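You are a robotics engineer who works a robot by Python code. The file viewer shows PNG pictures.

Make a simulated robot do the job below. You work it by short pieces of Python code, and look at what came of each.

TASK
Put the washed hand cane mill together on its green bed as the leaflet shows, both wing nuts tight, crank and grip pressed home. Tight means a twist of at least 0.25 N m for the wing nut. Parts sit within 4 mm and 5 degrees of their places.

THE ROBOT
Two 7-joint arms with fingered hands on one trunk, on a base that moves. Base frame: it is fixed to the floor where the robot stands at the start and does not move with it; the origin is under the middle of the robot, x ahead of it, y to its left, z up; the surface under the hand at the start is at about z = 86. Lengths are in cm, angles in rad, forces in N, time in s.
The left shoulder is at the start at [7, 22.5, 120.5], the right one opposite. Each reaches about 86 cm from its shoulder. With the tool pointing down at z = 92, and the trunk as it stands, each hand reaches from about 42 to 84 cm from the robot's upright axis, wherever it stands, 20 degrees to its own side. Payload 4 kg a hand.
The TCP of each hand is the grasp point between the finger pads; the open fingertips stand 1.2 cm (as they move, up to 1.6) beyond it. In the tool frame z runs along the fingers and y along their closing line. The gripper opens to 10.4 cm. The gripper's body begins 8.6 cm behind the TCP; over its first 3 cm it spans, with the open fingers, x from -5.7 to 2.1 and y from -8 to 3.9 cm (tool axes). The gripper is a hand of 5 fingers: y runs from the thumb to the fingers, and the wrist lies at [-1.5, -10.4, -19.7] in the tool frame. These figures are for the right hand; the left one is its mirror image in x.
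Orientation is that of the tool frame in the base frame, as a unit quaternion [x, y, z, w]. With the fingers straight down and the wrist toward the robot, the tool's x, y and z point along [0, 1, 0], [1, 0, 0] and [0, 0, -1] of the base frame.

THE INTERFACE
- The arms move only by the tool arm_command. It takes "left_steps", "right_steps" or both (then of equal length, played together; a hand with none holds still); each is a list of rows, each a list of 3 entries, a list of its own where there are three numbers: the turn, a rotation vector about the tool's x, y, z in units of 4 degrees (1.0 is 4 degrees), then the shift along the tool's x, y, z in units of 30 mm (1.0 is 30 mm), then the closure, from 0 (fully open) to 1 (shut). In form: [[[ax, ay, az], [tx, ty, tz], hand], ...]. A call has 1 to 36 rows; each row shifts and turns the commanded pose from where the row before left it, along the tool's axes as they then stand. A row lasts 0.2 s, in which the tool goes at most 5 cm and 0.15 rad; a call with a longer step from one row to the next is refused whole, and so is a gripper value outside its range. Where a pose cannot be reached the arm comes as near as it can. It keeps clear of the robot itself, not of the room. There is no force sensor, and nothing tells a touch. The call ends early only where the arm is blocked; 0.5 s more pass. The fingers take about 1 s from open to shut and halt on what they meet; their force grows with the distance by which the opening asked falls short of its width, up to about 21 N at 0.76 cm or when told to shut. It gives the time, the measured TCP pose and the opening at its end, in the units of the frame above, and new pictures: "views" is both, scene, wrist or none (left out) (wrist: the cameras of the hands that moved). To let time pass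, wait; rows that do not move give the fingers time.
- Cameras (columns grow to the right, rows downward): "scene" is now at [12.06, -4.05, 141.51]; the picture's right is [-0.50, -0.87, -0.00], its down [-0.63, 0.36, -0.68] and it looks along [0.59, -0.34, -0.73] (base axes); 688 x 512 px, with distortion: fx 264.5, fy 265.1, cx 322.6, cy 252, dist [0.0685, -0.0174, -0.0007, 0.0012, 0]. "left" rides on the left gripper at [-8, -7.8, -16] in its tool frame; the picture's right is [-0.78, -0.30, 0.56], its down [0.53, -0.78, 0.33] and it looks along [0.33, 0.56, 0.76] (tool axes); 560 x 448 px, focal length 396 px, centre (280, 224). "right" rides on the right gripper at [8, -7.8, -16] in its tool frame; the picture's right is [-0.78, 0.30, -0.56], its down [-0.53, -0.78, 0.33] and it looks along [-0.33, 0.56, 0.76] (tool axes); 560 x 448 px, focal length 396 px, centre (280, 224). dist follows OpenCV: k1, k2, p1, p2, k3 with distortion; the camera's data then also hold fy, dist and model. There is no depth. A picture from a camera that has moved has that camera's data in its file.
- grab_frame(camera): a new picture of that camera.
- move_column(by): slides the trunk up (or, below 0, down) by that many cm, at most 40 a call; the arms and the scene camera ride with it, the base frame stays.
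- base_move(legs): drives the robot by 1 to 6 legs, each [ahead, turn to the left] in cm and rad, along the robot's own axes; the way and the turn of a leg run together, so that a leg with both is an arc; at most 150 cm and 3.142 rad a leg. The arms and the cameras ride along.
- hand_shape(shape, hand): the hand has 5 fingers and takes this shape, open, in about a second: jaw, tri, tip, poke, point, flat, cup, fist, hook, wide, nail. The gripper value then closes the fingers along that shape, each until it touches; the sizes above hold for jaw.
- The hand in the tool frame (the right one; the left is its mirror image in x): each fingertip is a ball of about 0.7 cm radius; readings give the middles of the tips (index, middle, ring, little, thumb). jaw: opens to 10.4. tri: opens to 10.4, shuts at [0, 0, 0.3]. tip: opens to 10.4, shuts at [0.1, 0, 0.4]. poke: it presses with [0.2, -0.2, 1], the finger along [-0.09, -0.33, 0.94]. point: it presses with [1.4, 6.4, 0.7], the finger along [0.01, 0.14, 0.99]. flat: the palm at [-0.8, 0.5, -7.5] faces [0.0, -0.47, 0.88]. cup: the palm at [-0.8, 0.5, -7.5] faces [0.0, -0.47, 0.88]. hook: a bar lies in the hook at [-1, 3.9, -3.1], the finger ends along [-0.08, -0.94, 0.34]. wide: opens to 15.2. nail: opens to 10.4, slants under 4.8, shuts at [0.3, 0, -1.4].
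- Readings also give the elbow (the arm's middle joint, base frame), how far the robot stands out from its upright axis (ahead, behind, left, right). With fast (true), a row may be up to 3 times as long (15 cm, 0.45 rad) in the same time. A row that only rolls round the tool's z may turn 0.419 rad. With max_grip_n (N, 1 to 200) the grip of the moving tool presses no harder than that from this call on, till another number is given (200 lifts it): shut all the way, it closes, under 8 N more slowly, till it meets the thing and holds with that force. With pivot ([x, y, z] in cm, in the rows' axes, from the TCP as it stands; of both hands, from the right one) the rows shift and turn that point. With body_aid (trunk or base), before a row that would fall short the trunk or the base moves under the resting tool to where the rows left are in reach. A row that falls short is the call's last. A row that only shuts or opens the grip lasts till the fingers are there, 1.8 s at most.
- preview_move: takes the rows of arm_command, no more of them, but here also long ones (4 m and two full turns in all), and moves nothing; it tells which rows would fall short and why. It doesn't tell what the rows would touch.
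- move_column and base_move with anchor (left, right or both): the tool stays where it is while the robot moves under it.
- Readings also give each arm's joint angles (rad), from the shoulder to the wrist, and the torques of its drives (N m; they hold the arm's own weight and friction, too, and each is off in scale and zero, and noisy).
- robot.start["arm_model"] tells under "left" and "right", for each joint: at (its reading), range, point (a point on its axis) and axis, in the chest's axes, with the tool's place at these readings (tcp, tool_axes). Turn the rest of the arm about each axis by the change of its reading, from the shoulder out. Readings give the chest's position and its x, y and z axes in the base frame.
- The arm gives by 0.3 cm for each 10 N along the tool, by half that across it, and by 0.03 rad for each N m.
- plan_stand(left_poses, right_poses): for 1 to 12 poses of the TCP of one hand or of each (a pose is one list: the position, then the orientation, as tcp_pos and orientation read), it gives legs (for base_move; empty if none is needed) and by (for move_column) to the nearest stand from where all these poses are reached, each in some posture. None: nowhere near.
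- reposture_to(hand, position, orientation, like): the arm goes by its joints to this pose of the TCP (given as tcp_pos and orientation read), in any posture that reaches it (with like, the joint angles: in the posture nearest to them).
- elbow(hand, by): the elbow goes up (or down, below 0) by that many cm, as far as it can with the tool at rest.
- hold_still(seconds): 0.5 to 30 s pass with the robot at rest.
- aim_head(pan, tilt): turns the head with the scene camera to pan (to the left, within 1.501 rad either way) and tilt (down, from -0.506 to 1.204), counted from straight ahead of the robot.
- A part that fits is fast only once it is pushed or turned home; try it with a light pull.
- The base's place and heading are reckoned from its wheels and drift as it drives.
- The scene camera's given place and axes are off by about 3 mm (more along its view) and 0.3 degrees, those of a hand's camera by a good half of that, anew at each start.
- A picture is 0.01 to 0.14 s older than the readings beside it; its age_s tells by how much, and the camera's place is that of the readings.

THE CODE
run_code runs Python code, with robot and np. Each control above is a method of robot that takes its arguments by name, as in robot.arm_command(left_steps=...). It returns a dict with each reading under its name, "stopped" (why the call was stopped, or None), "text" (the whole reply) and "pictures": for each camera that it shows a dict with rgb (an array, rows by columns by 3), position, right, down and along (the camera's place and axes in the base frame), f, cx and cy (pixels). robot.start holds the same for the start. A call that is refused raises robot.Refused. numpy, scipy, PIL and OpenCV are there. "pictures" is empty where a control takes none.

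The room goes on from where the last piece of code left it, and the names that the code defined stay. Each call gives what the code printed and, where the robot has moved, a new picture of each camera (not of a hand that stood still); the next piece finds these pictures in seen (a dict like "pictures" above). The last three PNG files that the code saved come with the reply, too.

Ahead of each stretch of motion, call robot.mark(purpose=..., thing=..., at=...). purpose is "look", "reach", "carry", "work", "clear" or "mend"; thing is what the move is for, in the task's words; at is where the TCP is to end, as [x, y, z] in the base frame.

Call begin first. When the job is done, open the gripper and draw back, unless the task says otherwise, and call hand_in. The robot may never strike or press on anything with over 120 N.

Request:
begin()

```text
The code runs in /workdir/runs/start0.
clock: 0.0
left_tcp_pos: [58.76, -4.54, 119.46]
left_orientation: [0.707, 0.707, 0.0, 0.0]
left_grip_width: 10.38
left_shape: jaw
left_fingertips: [[-0.58, 5.73, 0.31], [1.1, 5.9, 0.36], [2.77, 6.04, -0.01], [4.3, 5.76, -1.84], [0.0, -5.97, 0.16]]
left_joint angles: [1.88, 0.14, -1.405, 1.374, -1.92, 1.616, -1.943]
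left_joint torques: [12.07, 1.15, 8.73, -0.79, -0.46, -0.29, 0.01]
left_elbow: [38.19, 25.03, 130.96]
right_tcp_pos: [40.0, -41.43, 121.79]
right_orientation: [0.706, 0.708, 0.0, -0.001]
right_grip_width: 10.34
right_shape: jaw
right_fingertips: [[0.65, 5.78, 0.28], [-1.15, 5.92, 0.35], [-2.84, 5.96, -0.02], [-4.34, 5.66, -1.91], [-0.02, -5.96, 0.23]]
right_joint angles: [0.56, 2.023, -0.119, 2.035, 1.904, -1.197, 0.393]
right_joint torques: [3.69, 10.67, 6.76, -4.15, -0.19, 0.69, 0.02]
right_elbow: [1.07, -52.46, 133.85]
trunk travel left (down, up): [-70.0, 24.0]
robot x, y, heading: [0.39, 0.13, 0.004]
stands out: [66.3, 27.0, 31.9, 59.9]
chest position: [0.06, -0.11, 120.52]
chest axes: [[1.0, 0.0, -0.0002], [0.0, 1.0, 0.0002], [0.0002, -0.0002, 1.0]]
head pan, tilt: [-0.52, 0.817]
at 0 s; pictures: scene, right, left
```

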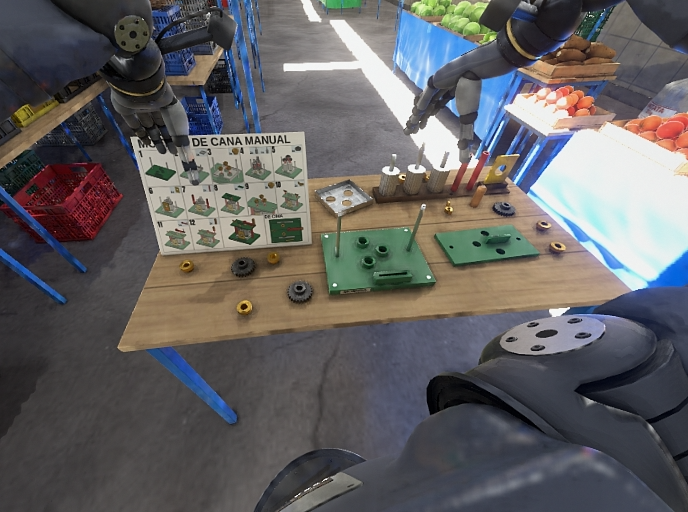

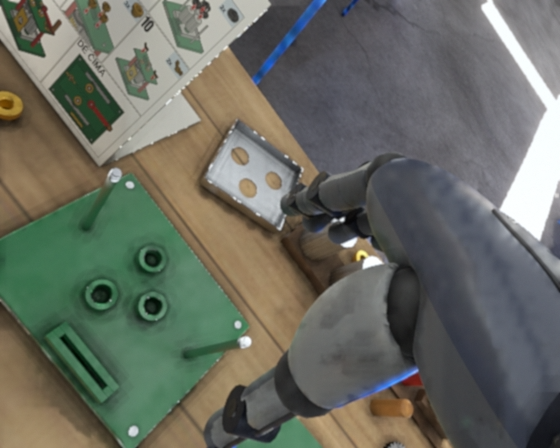

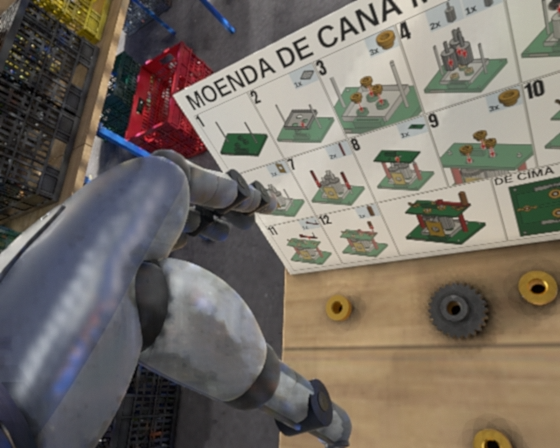

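```python
import numpy as np, cv2
from PIL import Image
print(robot.start.keys())
for k,v in robot.start['pictures'].items():
    print(k,{a:(b if a!='rgb' else b.shape) for a,b in v.items()})
print(robot.start['arm_model'])
def crop(pic,box,s,name):
    im=Image.fromarray(pic['rgb'] if isinstance(pic,dict) else pic).crop(box)
    im=im.resize((int(im.width*s),int(im.height*s)),Image.LANCZOS); im.save(name)
P=robot.start['pictures']
crop(P['scene'],(120,120,330,265),6,'a.png')
crop(P['left'],(170,0,560,290),3.5,'b.png')
crop(P['scene'],(300,130,600,310),4.5,'c.png')
```

```text
dict_keys(['stopped', 'text', 'clock', 'left_tcp_pos', 'left_orientation', 'left_grip_width', 'left_shape', 'left_fingertips', 'left_joint angles', 'left_joint torques', 'left_elbow', 'right_tcp_pos', 'right_orientation', 'right_grip_width', 'right_shape', 'right_fingertips', 'right_joint angles', 'right_joint torques', 'right_elbow', 'trunk travel left (down, up)', 'robot x, y, heading', 'stands out', 'chest position', 'chest axes', 'head pan, tilt', 'pictures', 'arm_model'])
scene {'position': array([ 12.06,  -4.05, 141.51]), 'right': array([-4.964e-01, -8.681e-01, -1.000e-04]), 'down': array([-0.6329,  0.362 , -0.6844]), 'along': array([ 0.5942, -0.3397, -0.7291]), 'f': 264.5, 'cx': 322.6, 'cy': 252.0, 'fy': 265.1, 'dist': array([ 0.0685, -0.0174, -0.0007,  0.0012,  0.    ]), 'model': 'radial', 'age_s': 0.039, 'rgb': (512, 688, 3)}
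right {'position': array([ 32.11, -33.34, 137.73]), 'right': array([ 0.2966, -0.7762,  0.5564]), 'down': array([-0.7763, -0.5353, -0.3329]), 'along': array([ 0.5562, -0.3332, -0.7613]), 'f': 396.2, 'cx': 280.0, 'cy': 224.0, 'age_s': 0.026, 'rgb': (448, 560, 3)}
left {'position': array([ 50.93, -12.39, 135.52]), 'right': array([-0.2953, -0.7758, -0.5577]), 'down': array([-0.7769,  0.5347, -0.3325]), 'along': array([ 0.5561,  0.3351, -0.7606]), 'f': 396.2, 'cx': 280.0, 'cy': 224.0, 'age_s': 0.051, 'rgb': (448, 560, 3)}
{'left': {'at': [1.88007, 0.1398, -1.40464, 1.37427, -1.92056, 1.61565, -1.94273], 'range': [[-1.15192, 2.96706], [-0.40143, 2.56563], [-2.56563, 2.56563], [0.03491, 2.51327], [-2.86234, 2.86234], [-2.00713, 2.00713], [-3.00197, 3.00197]], 'point': [[6.98, 15.52, 0.0], [6.98, 22.52, 0.0], [16.32, 23.9, 2.99], [38.27, 25.17, 10.35], [42.7, 16.59, 13.39], [48.24, -3.03, 18.75], [51.55, -3.03, 14.36]], 'axis': [[0.0, -1.0, 0.0002], [-0.3045, 0.0002, 0.9525], [-0.9432, -0.1393, -0.3015], [0.3222, -0.1639, -0.9324], [-0.2631, 0.9306, -0.2545], [0.7439, 0.3636, 0.5607], [-0.6019, 0.0, 0.7986]], 'slides': [False, False, False, False, False, False, False], 'tcp': [58.69, -4.53, -0.97], 'tool_axes': [[-0.0002, 1.0, -0.0002], [1.0, 0.0002, 0.0001], [0.0001, -0.0002, -1.0]]}, 'right': {'at': [0.56043, 2.02266, -0.11886, 2.03436, 1.90363, -1.19677, 0.39218], 'range': [[-1.15192, 2.96706], [-0.40143, 2.56563], [-2.56563, 2.56563], [0.03491, 2.51327], [-2.86234, 2.86234], [-2.00713, 2.00713], [-3.00197, 3.00197]], 'point': [[6.98, -15.48, 0.01], [6.98, -22.48, 0.01], [4.68, -31.38, 3.68], [1.11, -52.27, 13.1], [10.5, -50.39, 16.39], [29.61, -42.89, 21.16], [32.92, -42.89, 16.77]], 'axis': [[0.0, -1.0, 0.0002], [-0.8469, -0.0001, -0.5317], [-0.2322, -0.8995, 0.37], [-0.3745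, 0.4338, 0.8195], [0.9068, 0.3559, 0.226], [0.3054, -0.924, 0.2301], [0.602, 0.0001, -0.7985]], 'slides': [False, False, False, False, False, False, False], 'tcp': [40.06, -41.38, 1.44], 'tool_axes': [[-0.0001, 1.0, 0.0001], [1.0, 0.0001, 0.0002], [0.0002, 0.0001, -1.0]]}}
at 0 s; pictures: a.png, b.png, c.png
```

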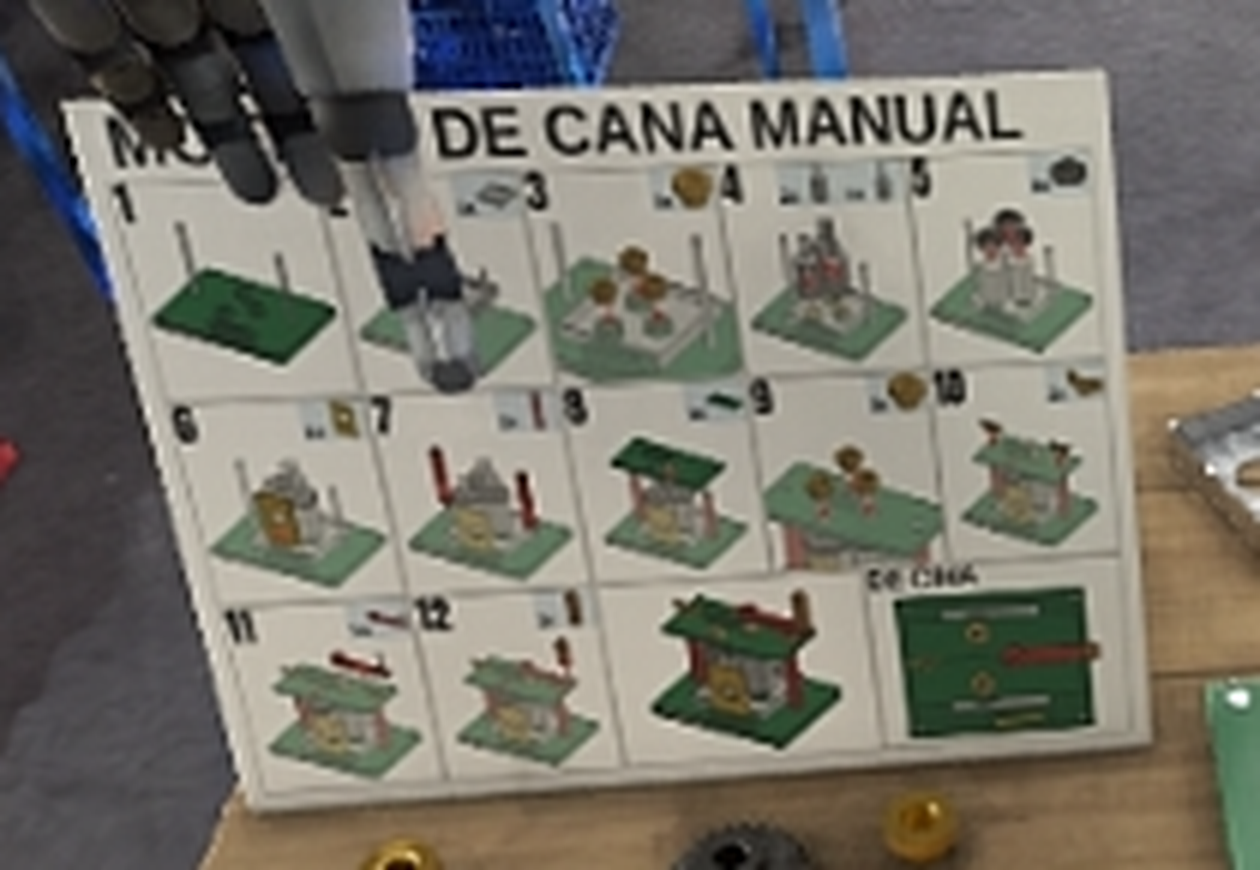

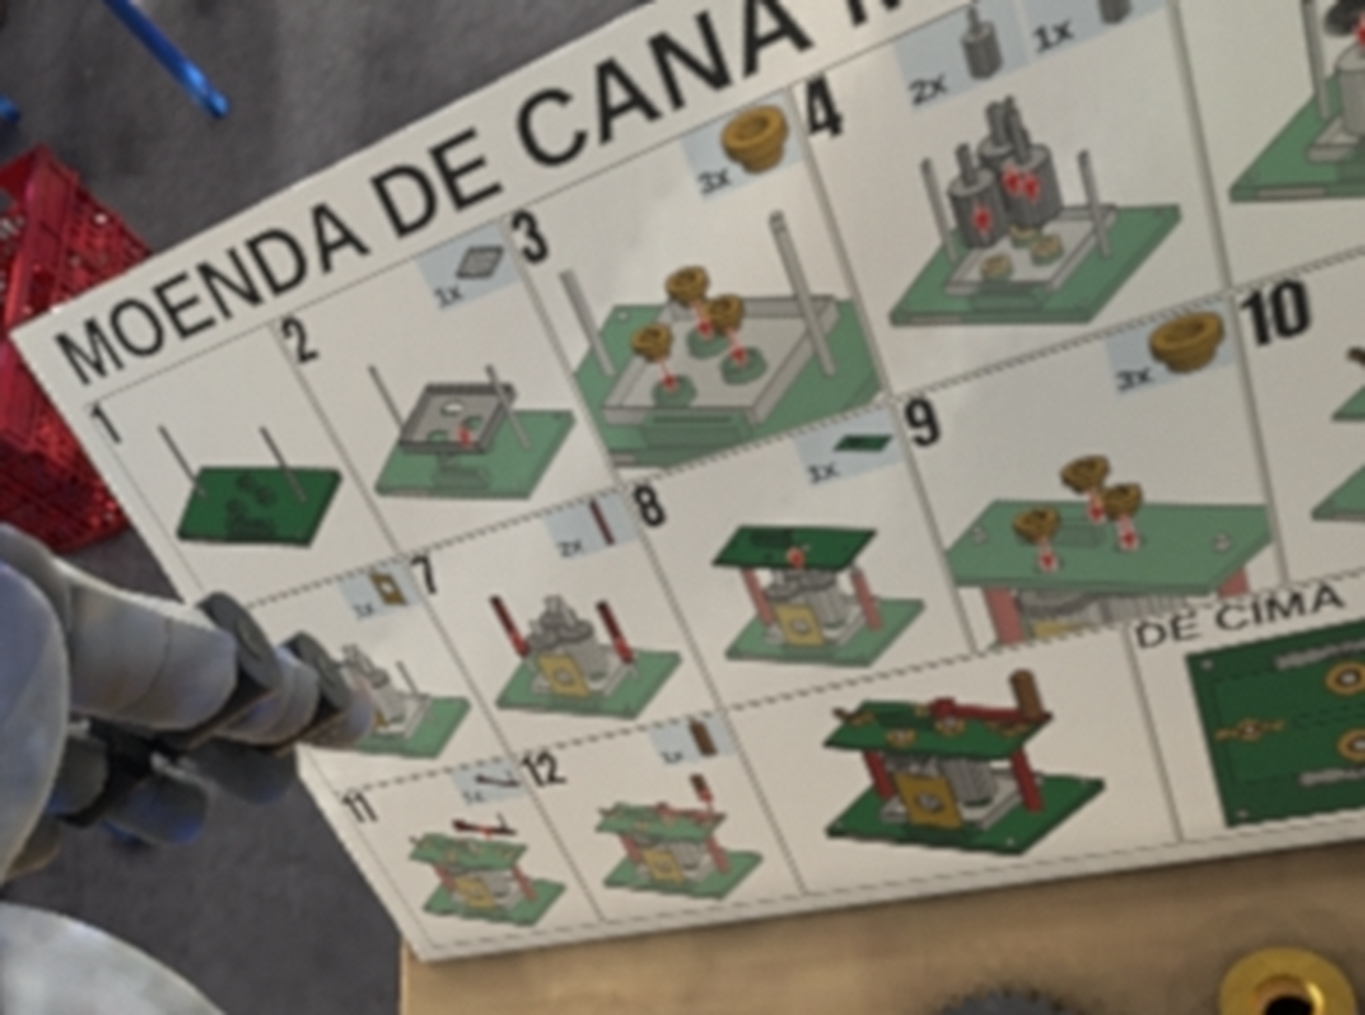

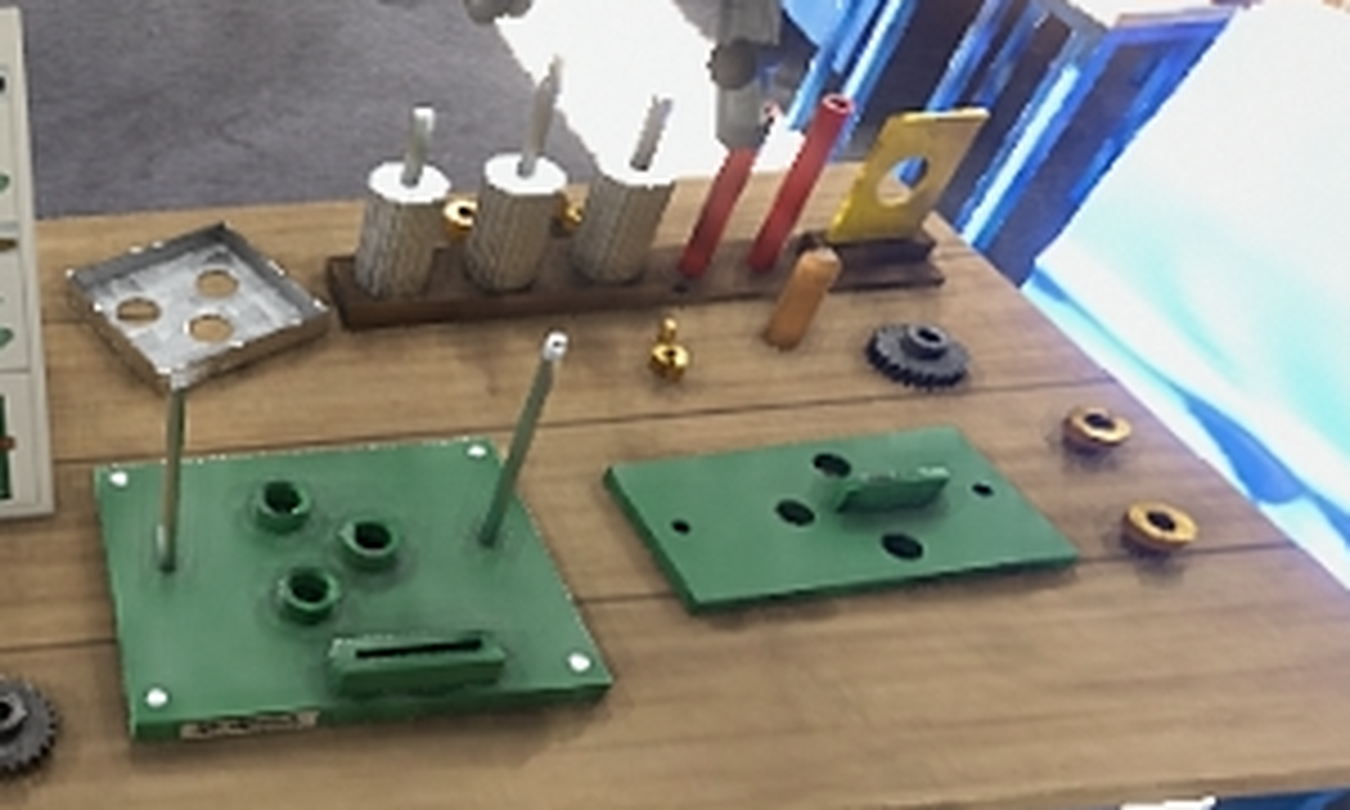

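```python
crop(P['right'],(0,0,280,200),4.5,'a.png')
crop(P['right'],(0,100,320,448),3.2,'b.png')
crop(P['right'],(260,180,480,448),4,'c.png')
```

```text
at 0 s; pictures: a.png, b.png, c.png
```

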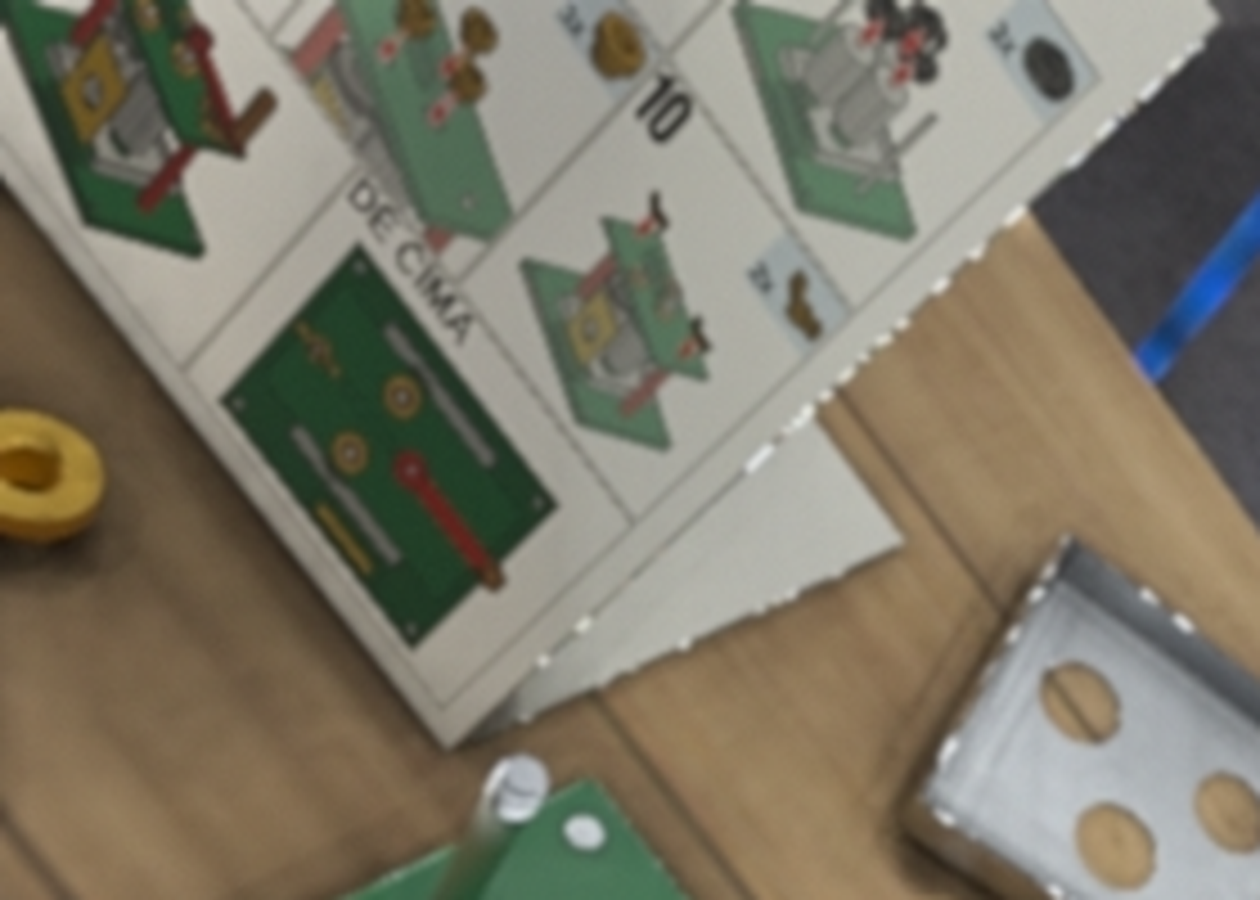

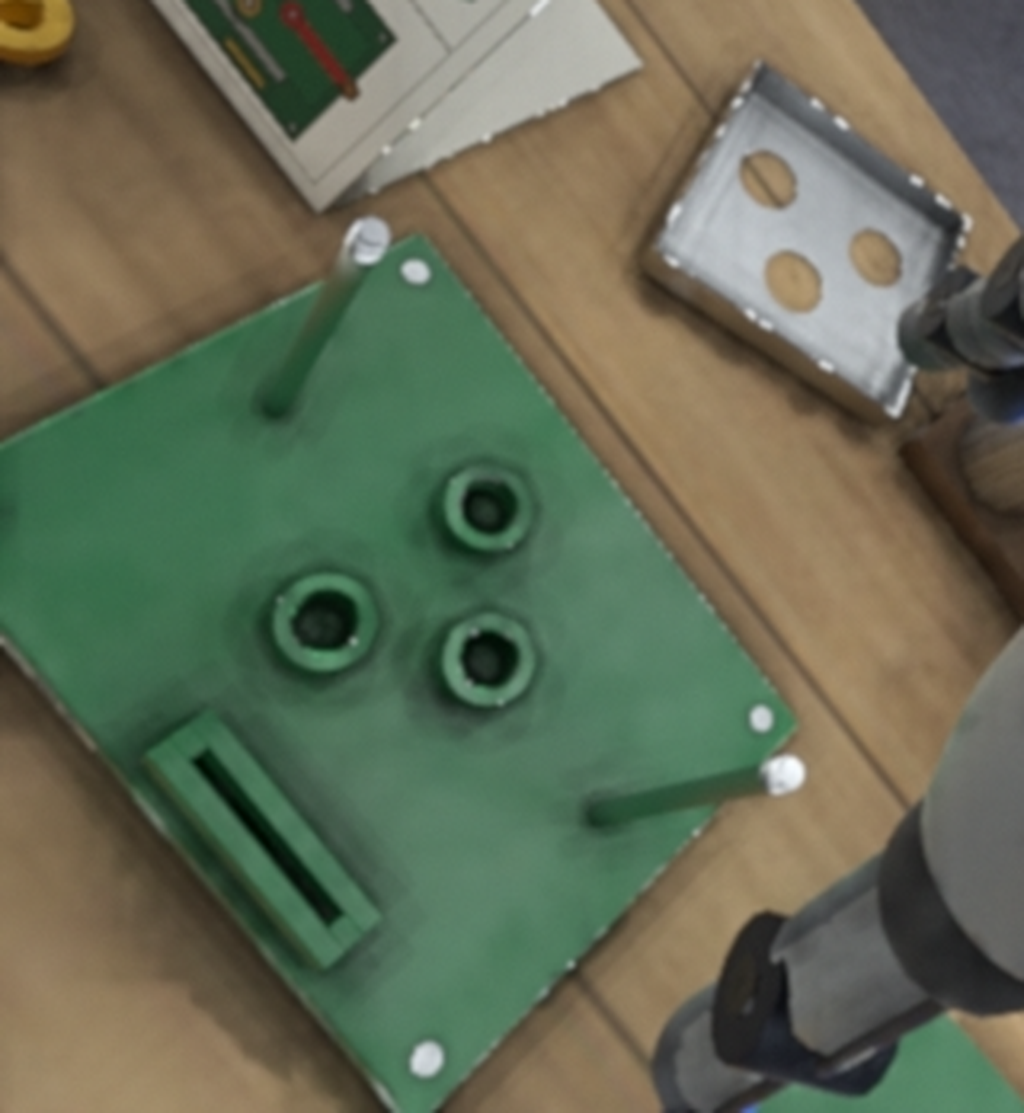

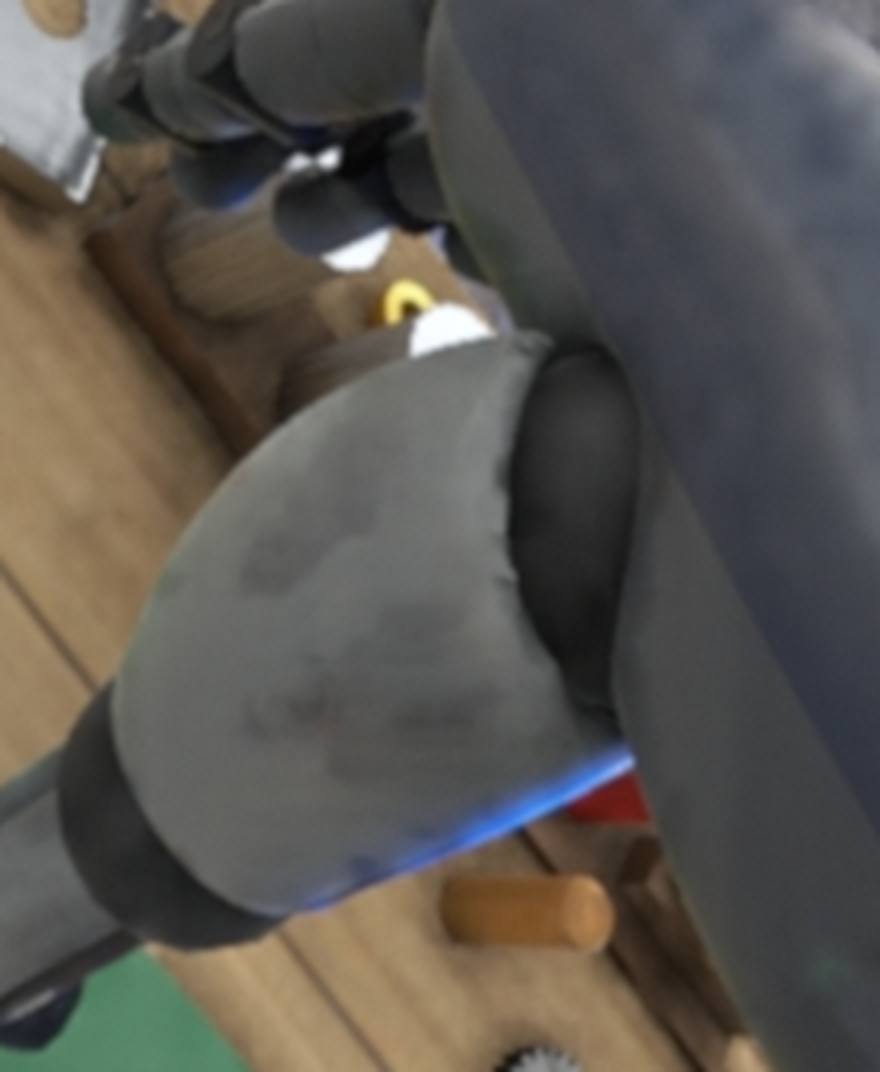

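```python
from scipy.spatial.transform import Rotation as Rot
from scipy.optimize import least_squares
from PIL import ImageDraw
def camR(p):
    R=np.array([p['right'],p['down'],p['along']],float)
    u,s,vt=np.linalg.svd(R); return u@vt
def proj(p,X):
    X=np.asarray(X,float); sh=X.shape[:-1]; X=X.reshape(-1,3)
    c=(X-p['position'])@camR(p).T
    x=c[:,0]/c[:,2]; y=c[:,1]/c[:,2]
    if 'dist' in p:
        k1,k2,p1,p2,k3=p['dist']; r2=np.minimum(x*x+y*y,4)
        f=1+k1*r2+k2*r2**2+k3*r2**3
        x,y=x*f+2*p1*x*y+p2*(r2+2*x*x), y*f+p1*(r2+2*y*y)+2*p2*x*y
    uv=np.stack([p['f']*x+p['cx'],p.get('fy',p['f'])*y+p['cy']],1)
    uv[c[:,2]<=0]=-1e4
    return uv.reshape(sh+(2,))
def ray(p,uv):
    K=np.array([[p['f'],0,p['cx']],[0,p.get('fy',p['f']),p['cy']],[0,0,1]])
    d=np.array(p.get('dist',np.zeros(5)),float)
    n=cv2.undistortPointsIter(np.array([[uv]],float),K,d,None,None,(3,50,1e-9))[0,0]
    v=camR(p).T@np.array([n[0],n[1],1]); return v/np.linalg.norm(v)
def onz(p,uv,z):
    v=ray(p,uv); return p['position']+v*(z-p['position'][2])/v[2]
def tri(*obs):
    A=np.zeros((3,3)); b=np.zeros(3)
    for p,uv in obs:
        v=ray(p,uv); M=np.eye(3)-np.outer(v,v); A+=M; b+=M@p['position']
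    X=np.linalg.solve(A,b)
    return X,[np.round(proj(p,X)-uv,1).tolist() for p,uv in obs]
np.set_printoptions(precision=2,suppress=True,linewidth=160)
S,Rr,L=P['scene'],P['right'],P['left']
def c_(x,y): return (300+x/4.5-.5,130+y/4.5-.5)
def b_(x,y): return (x/3.2-.5,100+y/3.2-.5)
for n,a,b in [('screwBL',c_(119,479),b_(415,271)),('screwBR',c_(477,451),b_(761,718)),('screwFR',c_(579,662),b_(427,1058)),
   ('rodLtop',c_(178,378),b_(367,240)),('rodRtop',c_(555,345),b_(783,773)),('rodLbase',c_(167,568),b_(275,405)),('rodRbase',c_(488,541),b_(596,812)),
   ('boss back',c_(283,496),b_(486,508)),('boss right',c_(371,535),b_(488,659)),('boss front',c_(308,586),b_(325,621)),
   ('trayh1',c_(138,311),b_(768,179)),('trayh2',c_(217,284),b_(876,258)),('trayh3',c_(210,328),b_(793,281))]:
    print(n,*tri((S,a),(Rr,b)))
for n,a,b in [('bushA',(186.3,264.5),(338,306)),('gearA',(241.5,264.5),(455,308)),('bushB',(273.5,256),(538,287))]:
    print(n,*tri((S,a),(L,b)))
for uv in [(118,348),(160,254),(510,176),(632,291)]: print(onz(S,uv,86))
```

```text
screwBL [ 59.23 -32.38  89.36] [[0.8, 0.6], [0.1, -2.2]]
screwBR [ 49.84 -53.61  89.61] [[1.1, 0.3], [-0.3, -2.3]]
screwFR [ 34.14 -46.8   89.58] [[1.4, 0.3], [-0.5, -3.1]]
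rodLtop [ 51.45 -31.11 103.35] [[0.8, 0.7], [0.2, -2.6]]
rodRtop [ 43.51 -48.81 103.93] [[1.4, 0.3], [-0.6, -3.4]]
rodLbase [ 51.38 -31.09  89.19] [[0.8, 0.5], [0.1, -2.1]]
rodRbase [ 43.47 -48.71  89.62] [[0.9, 0.3], [-0.3, -2.1]]
boss back [ 51.25 -39.26  91.24] [[1.2, 0.6], [-0.1, -3.0]]
boss right [ 46.36 -42.1   90.86] [[1.2, 0.5], [-0.2, -2.9]]
boss front [ 44.93 -36.5   90.86] [[1.3, 0.6], [-0.1, -3.2]]
trayh1 [ 75.96 -43.84  87.66] [[0.7, 0.7], [0.3, -2.0]]
trayh2 [ 76.   -51.05  87.6 ] [[0.7, 0.6], [0.2, -1.9]]
trayh3 [ 71.32 -47.35  87.78] [[0.8, 0.6], [0.2, -2.1]]
bushA [68.89  4.39 88.74] [[-1.2, -0.1], [2.1, -0.2]]
gearA [62.36 -7.93 88.1 ] [[-0.8, 0.1], [1.9, -0.4]]
bushB [ 60.41 -16.1   88.75] [[-1.2, 0.3], [3.7, -0.9]]
[54.68 20.92 86.  ]
[79.22 10.02 86.  ]
[  56.25 -110.41   86.  ]
[  9.3  -87.88  86.  ]
at 0 s; pictures: none, as the robot has not moved
```

```python
TH=np.radians(-24.2)
def T2B(u,v,z=0): return np.array([u*np.cos(TH)-v*np.sin(TH),u*np.sin(TH)+v*np.cos(TH),z])
def B2T(X): X=np.asarray(X,float); return np.array([X[0]*np.cos(TH)+X[1]*np.sin(TH),-X[0]*np.sin(TH)+X[1]*np.cos(TH),X[2]])
def ortho(p,ur,vr,z,s,name=None,grid=5):
    us=ur[1]-np.arange(int((ur[1]-ur[0])*s))/s; vs=vr[1]-np.arange(int((vr[1]-vr[0])*s))/s
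    V,U=np.meshgrid(vs,us)
    X=np.stack([U*np.cos(TH)-V*np.sin(TH),U*np.sin(TH)+V*np.cos(TH),np.full_like(U,z)],-1)
    uv=proj(p,X).astype(np.float32)
    im=cv2.remap(p['rgb'],uv[...,0],uv[...,1],cv2.INTER_CUBIC)
    if grid:
        im=im.copy()
        for u in np.arange(np.ceil(ur[0]/grid)*grid,ur[1],grid):
            y=int(round((ur[1]-u)*s)); cv2.line(im,(0,y),(12,y),(255,255,0),1); cv2.putText(im,'%g'%u,(13,y+4),0,0.4,(255,255,0),1)
            for v in np.arange(np.ceil(vr[0]/grid)*grid,vr[1],grid):
                x=int(round((vr[1]-v)*s)); cv2.circle(im,(x,y),1,(0,255,255),-1)
        for v in np.arange(np.ceil(vr[0]/grid)*grid,vr[1],grid):
            x=int(round((vr[1]-v)*s)); cv2.line(im,(x,0),(x,12),(255,255,0),1); cv2.putText(im,'%g'%v,(x-10,24),0,0.4,(255,255,0),1)
    if name: Image.fromarray(im).save(name)
    return im
ortho(S,(35,105),(-85,48),87.5,11,'a.png')
crop(S,(370,135,530,225),9,'b.png')
crop(S,(170,245,330,325),8,'c.png')
```

```text
at 0 s; pictures: a.png, b.png, c.png
```

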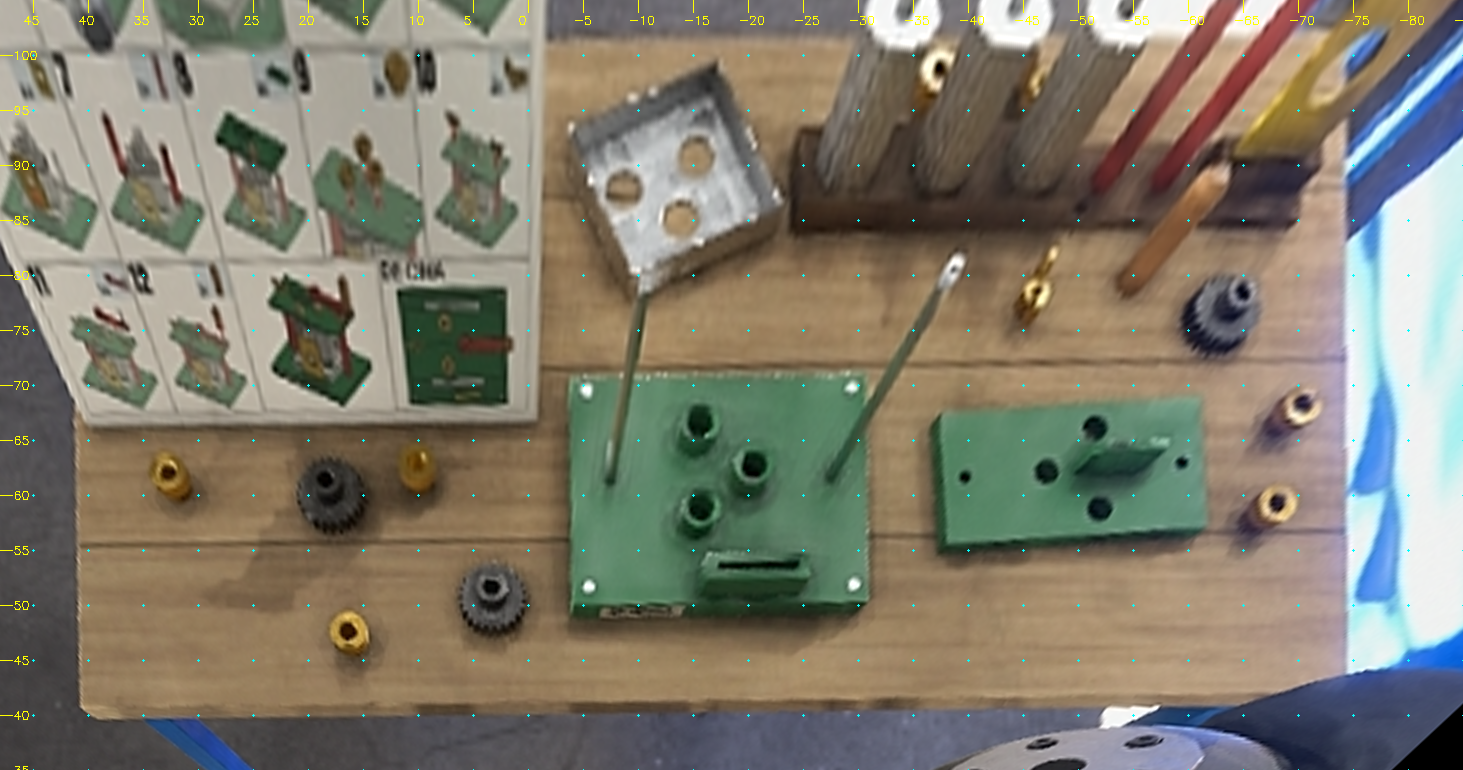

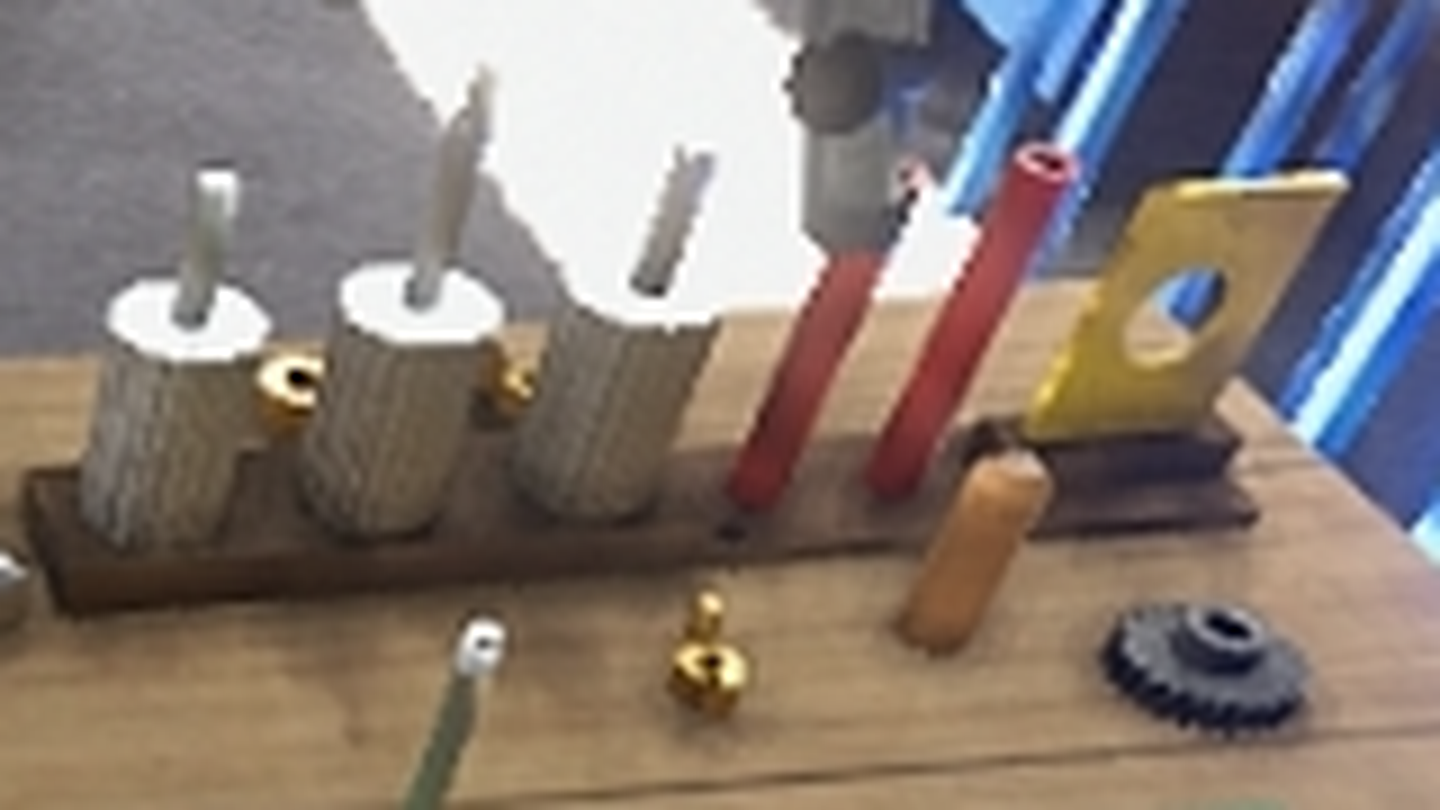

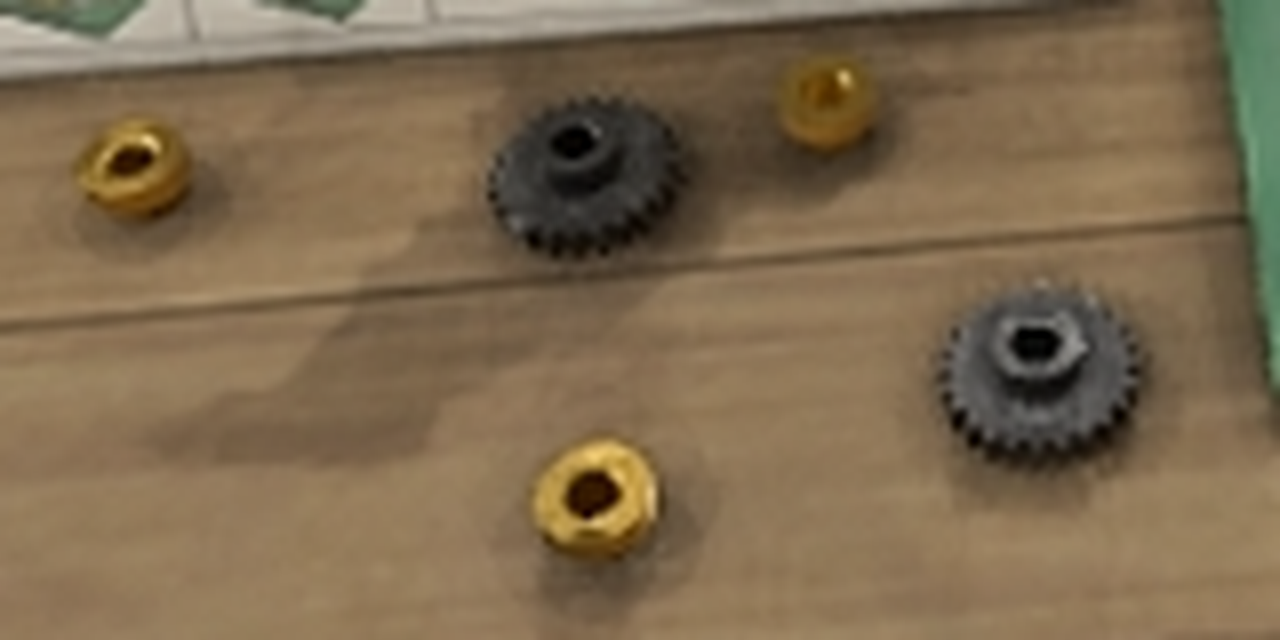

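```python
AM=robot.start['arm_model']
R0=np.array([[0,1,0],[1,0,0],[0,0,-1.]])
def Rz(a): return Rot.from_rotvec([0,0,a]).as_matrix()
def RX(a): return Rot.from_rotvec([a,0,0]).as_matrix()
def RY(a): return Rot.from_rotvec([0,a,0]).as_matrix()
def ori(yaw,tilt=0,roll=0):  # degrees, yaw in table axes; tilt>0: fingers point forward (wrist lower/back)
    return Rz(TH+np.radians(yaw))@RY(-np.radians(tilt))@RX(np.radians(roll))@R0
def quat(R): return Rot.from_matrix(R).as_quat().tolist()
def fk(h,q,full=False):
    m=AM[h]; R=np.eye(3); t=np.zeros(3); pts=[];axs=[]
    for i in range(7):
        a=np.array(m['axis'][i]);a/=np.linalg.norm(a); p=np.array(m['point'][i])
        pts.append(R@p+t); axs.append(R@a)
        Ri=Rot.from_rotvec(a*(q[i]-m['at'][i])).as_matrix()
        t=R@(p-Ri@p)+t; R=R@Ri
    X=R@np.array(m['tcp'])+t; Rt=R@np.array(m['tool_axes']).T
    return (X,Rt,np.array(pts),np.array(axs)) if full else (X,Rt)
X,Rt,pts,axs=fk('right',AM['right']['at'],True)
print(pts, np.linalg.norm(pts[3]-pts[1]),np.linalg.norm(pts[5]-pts[3]))
def pose(u,v,z,yaw=0,tilt=0): return list(T2B(u,v,z))+quat(ori(yaw,tilt))
rp=[pose(88,-66,99,-20),pose(96,-35,89,0),pose(87,-28,97,10),pose(58,-67,89,-20),pose(52,-20,101,30),pose(59.5,-17,92,30),pose(59.5,-7.5,105,30),pose(59.5,-27,105,30)]
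lp=[pose(60,32,89,0),pose(46,16,89,0),pose(59.5,-15,92,-30)]
r=robot.plan_stand(left_poses=lp,right_poses=rp); print(r['text'])
r=robot.plan_stand(right_poses=rp); print(r['text'])
```

```text
[[  6.98 -15.48   0.01]
 [  6.98 -22.48   0.01]
 [  4.68 -31.38   3.68]
 [  1.11 -52.27  13.1 ]
 [ 10.5  -50.39  16.39]
 [ 29.61 -42.89  21.16]
 [ 32.92 -42.89  16.77]] 33.06431762489588 31.067635893321526
legs: [[0.0, -1.25], [23.72, 0.0], [0.0, 1.25]]
by: -20.0
legs: [[0.0, -1.405], [45.62, 0.0], [0.0, 1.405]]
by: 10.0
at 0 s; pictures: scene
```

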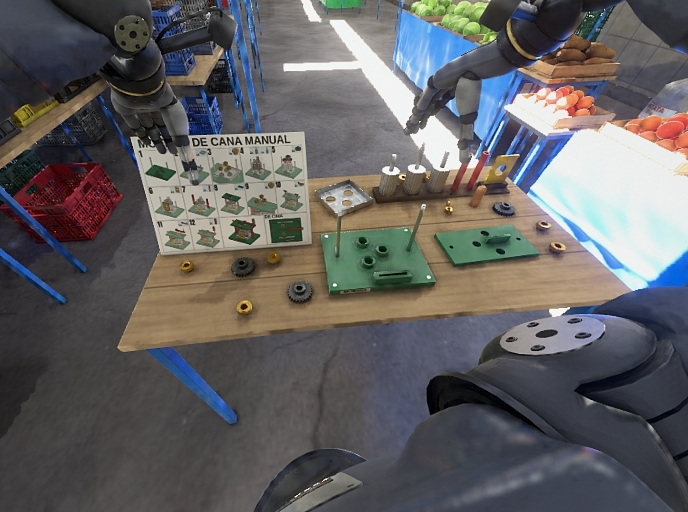

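```python
import time
_AMn={h:dict(a=np.array(AM[h]['axis'])/np.linalg.norm(AM[h]['axis'],axis=1)[:,None],p=np.array(AM[h]['point']),at=np.array(AM[h]['at']),rg=np.array(AM[h]['range']),tcp=np.array(AM[h]['tcp']),ta=np.array(AM[h]['tool_axes']).T) for h in AM}
def rodr(a,t):
    K=np.array([[0,-a[2],a[1]],[a[2],0,-a[0]],[-a[1],a[0],0]]); return np.eye(3)+np.sin(t)*K+(1-np.cos(t))*K@K
def fk(h,q):
    m=_AMn[h]; R=np.eye(3); t=np.zeros(3); pts=np.zeros((7,3));axs=np.zeros((7,3))
    for i in range(7):
        a=m['a'][i]; p=m['p'][i]; pts[i]=R@p+t; axs[i]=R@a
        Ri=rodr(a,q[i]-m['at'][i]); t=R@(p-Ri@p)+t; R=R@Ri
    return R@m['tcp']+t,R@m['ta'],pts,axs
def ik(h,X,R,q0,it=60,mg=0.05):
    m=_AMn[h]; q=np.array(q0,float); lo=m['rg'][:,0]+mg; hi=m['rg'][:,1]-mg
    for k in range(it):
        x,r,pts,axs=fk(h,q); e=np.r_[(X-x)/20,cv2.Rodrigues(R@r.T)[0].ravel()]
        if np.linalg.norm(e)<2e-3: return q,True
        J=np.vstack([np.cross(axs,x-pts).T/20,axs.T]); w=np.ones(7)
        for _ in range(3):
            Jw=J*w; dq=w*(Jw.T@np.linalg.solve(Jw@Jw.T+1e-3*np.eye(6),e))
            bad=((q<=lo)&(dq<0))|((q>=hi)&(dq>0))
            if not bad.any(): break
            w[bad]=0
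        dq*=min(1,0.4/max(1e-9,np.abs(dq).max())); q=np.clip(q+dq,lo,hi)
    return q,False
def tochest(X,R,stand):  # stand: u,v,heading(table deg),chest z
    Rc=Rz(TH+np.radians(stand[2])); pc=T2B(stand[0],stand[1],stand[3]); return Rc.T@(X-pc),Rc.T@R
def sweep(h,u,v,z,stand,tilt=0,y0=0):
    q0=AM[h]['at']; X,R=tochest(T2B(u,v,z),ori(y0,tilt),stand); q,ok=ik(h,X,R,q0,200)
    if not ok: return None
    out=[]
    for s in(-1,1):
        qq=q;y=y0
        while abs(y)<270:
            X,R=tochest(T2B(u,v,z),ori(y+s*10,tilt),stand); q2,ok=ik(h,X,R,qq)
            if not ok: break
            qq=q2;y+=s*10
        out.append(y)
    return out
for stand in [(12,-17,0,120),(17,-20,0,120),(17,-20,0,130),(20,-22,0,125)]:
    print(stand)
    for n,h,p in [('bed','right',(59.5,-17,92)),('bedtop','right',(59.5,-17,105)),('rodL','right',(59.5,-7.5,105)),('rodR','right',(59.5,-27,105)),('slot','right',(52,-20,100)),('bed','left',(59.5,-15,92)),('rodL','left',(59.5,-7.5,105)),
      ('feed','right',(88,-66,99)),('F','right',(96,-35,89)),('G','right',(96,-44,89)),('tray','right',(83,-14,89)),('top','right',(62,-53,90)),('A','left',(60,32,89)),('C','left',(46,16,89)),('D','right',(67,-69,89))]:
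        print('  ',n,h,sweep(h,*p,stand),end=';')
    print()
```

```text
(12, -17, 0, 120)
   bed right None;   bedtop right None;   rodL right None;   rodR right [0, 110];   slot right None;   bed left [-60, 270];   rodL left [-50, 270];   feed right None;   F right None;   G right None;   tray right None;   top right [-120, 190];   A left [0, 270];   C left None;   D right [-160, 80];
(17, -20, 0, 120)
   bed right None;   bedtop right None;   rodL right None;   rodR right None;   slot right None;   bed left [-70, 270];   rodL left [-50, 270];   feed right None;   F right None;   G right None;   tray right None;   top right [-110, 210];   A left [-90, 270];   C left None;   D right [-160, 160];
(17, -20, 0, 130)
   bed right None;   bedtop right None;   rodL right None;   rodR right None;   slot right None;   bed left [-80, 270];   rodL left [-60, 270];   feed right None;   F right None;   G right None;   tray right None;   top right [-110, 210];   A left [0, 270];   C left None;   D right [-170, 120];
(20, -22, 0, 125)
   bed right None;   bedtop right None;   rodL right None;   rodR right None;   slot right None;   bed left [-80, 270];   rodL left None;   feed right [-20, 0];   F right None;   G right None;   tray right None;   top right [-100, 220];   A left [-70, 270];   C left None;   D right [-150, 170];
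at 0 s; pictures: none, as the robot has not moved
```

```python
QN=np.array([1.2,0.8,-0.9,1.6,1.2,-0.9,0.0])
for h in('left','right'):
    x,r,pts,axs=fk(h,QN); print(h,x,r.T,pts[3],pts[5])
def ik2(h,X,R,q0,qn=QN,it=80,mg=0.05,kn=0.15):
    m=_AMn[h]; q=np.array(q0,float); lo=m['rg'][:,0]+mg; hi=m['rg'][:,1]-mg
    q,ok=ik(h,X,R,q,it)
    return q,ok
def sweep(h,u,v,z,stand,tilt=0,y0=0):
    X,R=tochest(T2B(u,v,z),ori(y0,tilt),stand); q,ok=ik(h,X,R,QN,200)
    if not ok: return None
    out=[]
    for s in(-1,1):
        qq=q;y=y0
        while abs(y)<270:
            X,R=tochest(T2B(u,v,z),ori(y+s*10,tilt),stand); q2,ok=ik(h,X,R,qq)
            if not ok: break
            qq=q2;y+=s*10
        out.append(y)
    return out
TS=[('bed','right',(59.5,-17,92)),('bedtop','right',(59.5,-17,105)),('rodL','right',(59.5,-7.5,105)),('rodR','right',(59.5,-27,105)),('slot','right',(52,-20,100)),('bed','left',(59.5,-15,92)),('rodL','left',(59.5,-7.5,105)),
      ('feed','right',(88,-66,99)),('F','right',(96,-35,89)),('G','right',(96,-44,89)),('tray','right',(83,-14,89)),('top','right',(62,-53,90)),('A','left',(60,32,89)),('C','left',(46,16,89)),('D','right',(67,-69,89))]
for stand in [(17,-20,0,120),(17,-20,0,130),(20,-20,0,115),(20,-20,0,125)]:
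    print(stand)
    for n,h,p in TS:
        print('  ',n,h[0],sweep(h,*p,stand),end=';')
    print()
```

```text
left [ 68.11  18.62 -10.01] [[ 0.58  0.81  0.1 ]
 [ 0.72 -0.56  0.41]
 [ 0.38 -0.16 -0.91]] [29.91 45.1  -7.58] [53.88 28.95  3.81]
right [ 68.1  -18.59 -10.  ] [[-0.58  0.81 -0.1 ]
 [ 0.72  0.56  0.41]
 [ 0.38  0.16 -0.91]] [ 29.9  -45.07  -7.56] [ 53.87 -28.91   3.83]
(17, -20, 0, 120)
   bed r [-70, 250];   bedtop r [-100, 240];   rodL r [-60, 200];   rodR r [-110, 250];   slot r [-80, 270];   bed l [-250, 70];   rodL l [-240, 110];   feed r [-90, 30];   F r [-20, 20];   G r [-40, 20];   tray r [-40, 90];   top r [-110, 210];   A l [-170, 150];   C l None;   D r [-160, 160];
(17, -20, 0, 130)
   bed r [-50, 250];   bedtop r [-80, 250];   rodL r [-60, 200];   rodR r [-70, 250];   slot r [-50, 270];   bed l [-250, 70];   rodL l [-250, 70];   feed r [-80, 20];   F r None;   G r None;   tray r [-30, 70];   top r [-110, 210];   A l [-160, 160];   C l [-120, 100];   D r [-170, 120];
(20, -20, 0, 115)
   bed r [-80, 260];   bedtop r [-110, 250];   rodL r [-60, 200];   rodR r [-120, 250];   slot r [-90, 0];   bed l [-260, 60];   rodL l [-240, 120];   feed r [-100, 40];   F r [-50, 50];   G r [-60, 40];   tray r [-60, 100];   top r [-100, 220];   A l [-170, 150];   C l None;   D r [-150, 170];
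(20, -20, 0, 125)
   bed r [-60, 260];   bedtop r [-90, 260];   rodL r [-60, 210];   rodR r [-100, 260];   slot r [-40, 0];   bed l [-260, 60];   rodL l None;   feed r [-100, 40];   F r [-40, 40];   G r [-50, 30];   tray r [-50, 90];   top r [-110, 220];   A l [-170, 150];   C l None;   D r [-150, 160];
at 0 s; pictures: none, as the robot has not moved
```

```python
robot.mark(purpose='look',thing='the way to the stand before the green bed',at=[40,-41.4,121.8])
r=robot.aim_head(pan=-1.35,tilt=0.6); S1=r['pictures']['scene']; print({k:v for k,v in S1.items() if k!='rgb'})
```

```text
{'position': array([  7.  ,  -8.78, 143.38]), 'right': array([-0.98, -0.22,  0.  ]), 'down': array([-0.12,  0.55, -0.83]), 'along': array([ 0.18, -0.8 , -0.56]), 'f': 264.5, 'cx': 322.6, 'cy': 252.0, 'fy': 265.1, 'dist': array([ 0.07, -0.02, -0.  ,  0.  ,  0.  ]), 'model': 'radial', 'age_s': 0.015}
at 2 s; pictures: scene
```

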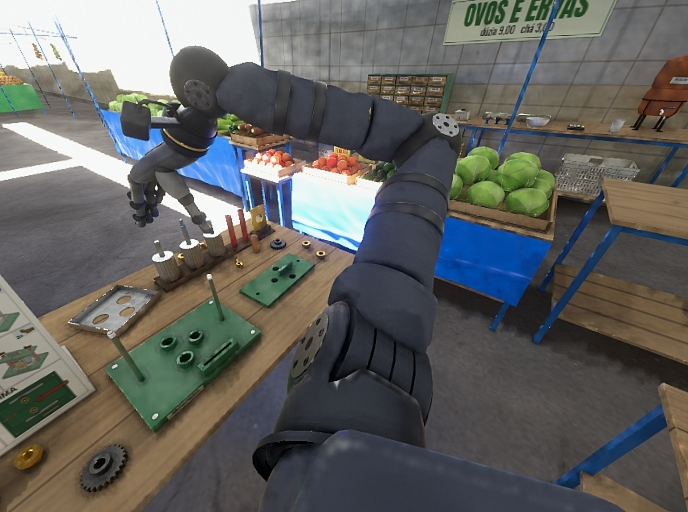

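```python
for uv,z in [((660,385),86),((660,385),75),((497,330),0),((535,342),0),((603,178),86),((556,487),10),((583,472),25)]: print(uv,onz(S1,uv,z),B2T(onz(S1,uv,z)))
print(T2B(16,-21), np.degrees(TH))
# leaflet corners
print(tri((S,(131,137)),(L,(172.5,93.5))))
print(tri((S,(304,131.5)),(Rr,(271,4))))
print(B2T(tri((S,(131,137)),(L,(172.5,93.5)))[0]),B2T(tri((S,(304,131.5)),(Rr,(271,4)))[0]))
print(B2T(tri((S,(312,244)),(Rr,(99.5,166)))[0]),B2T(tri((S,(161,255)),(L,(290,274.5)))[0]))
```

```text
(660, 385) [-55.59 -57.46  86.  ] [-27.15 -75.2   86.  ]
(660, 385) [-67.59 -66.8   75.  ] [-34.27 -88.63  75.  ]
(497, 330) [ -78.41 -149.99    0.  ] [ -10.03 -168.95    0.  ]
(535, 342) [ -97.87 -145.42    0.  ] [ -29.66 -172.76    0.  ]
(603, 178) [-118.99 -202.33   86.  ] [ -25.59 -233.33   86.  ]
(556, 487) [-70.72 -64.91  10.  ] [-37.89 -88.19  10.  ]
(583, 472) [-72.9  -65.43  25.  ] [-39.67 -89.56  25.  ]
[  5.99 -25.71   0.  ] -24.2
(array([ 90.05,   3.65, 113.23]), [[-1.8, -1.4], [3.6, 1.1]])
(array([ 74.01, -34.09, 112.7 ]), [[0.2, 0.5], [0.5, -1.2]])
[ 80.64  40.25 113.23] [ 81.48  -0.76 112.7 ]
[66.28 -1.05 87.61] [66.35 40.53 87.55]
at 2 s; pictures: none, as the robot has not moved
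```

```python
robot.mark(purpose='reach',thing='stand before the green bed',at=[34.7,-75.8,121.8])
r=robot.aim_head(pan=-0.19,tilt=0.92)
r=robot.base_move(legs=[[0,-1.361],[26.4,0],[0,1.109]])
print(r['text']); last=r
```

```text
clock: 11.5
left_tcp_pos: [60.02, -44.82, 119.46]
left_orientation: [0.79, 0.613, -0.001, 0.0]
left_grip_width: 10.38
left_shape: jaw
left_fingertips: [[-0.58, 5.73, 0.31], [1.1, 5.9, 0.36], [2.77, 6.04, -0.01], [4.3, 5.76, -1.84], [0.0, -5.97, 0.16]]
left_joint angles: [1.88, 0.14, -1.405, 1.375, -1.92, 1.616, -1.943]
left_joint torques: [12.3, 0.76, 8.34, -0.74, -0.47, -0.19, 0.11]
left_elbow: [47.84, -10.95, 131.07]
right_tcp_pos: [32.78, -75.93, 121.95]
right_orientation: [0.79, 0.613, 0.001, -0.001]
right_grip_width: 10.34
right_shape: jaw
right_fingertips: [[0.65, 5.78, 0.28], [-1.15, 5.92, 0.35], [-2.84, 5.96, -0.02], [-4.34, 5.66, -1.91], [-0.02, -5.96, 0.23]]
right_joint angles: [0.562, 2.021, -0.12, 2.033, 1.902, -1.199, 0.391]
right_joint torques: [4.0, 9.93, 6.68, -3.92, -0.23, 0.73, 0.04]
right_elbow: [-7.58, -76.67, 133.55]
trunk travel left (down, up): [-70.0, 24.0]
robot x, y, heading: [4.64, -26.17, -0.252]
stands out: [66.3, 27.0, 31.8, 60.0]
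chest position: [4.29, -25.88, 120.39]
chest axes: [[0.9685, -0.249, 0.0001], [0.249, 0.9685, 0.0005], [-0.0002, -0.0005, 1.0]]
head pan, tilt: [-0.192, 0.918]
at 12 s; pictures: scene, right, left
```

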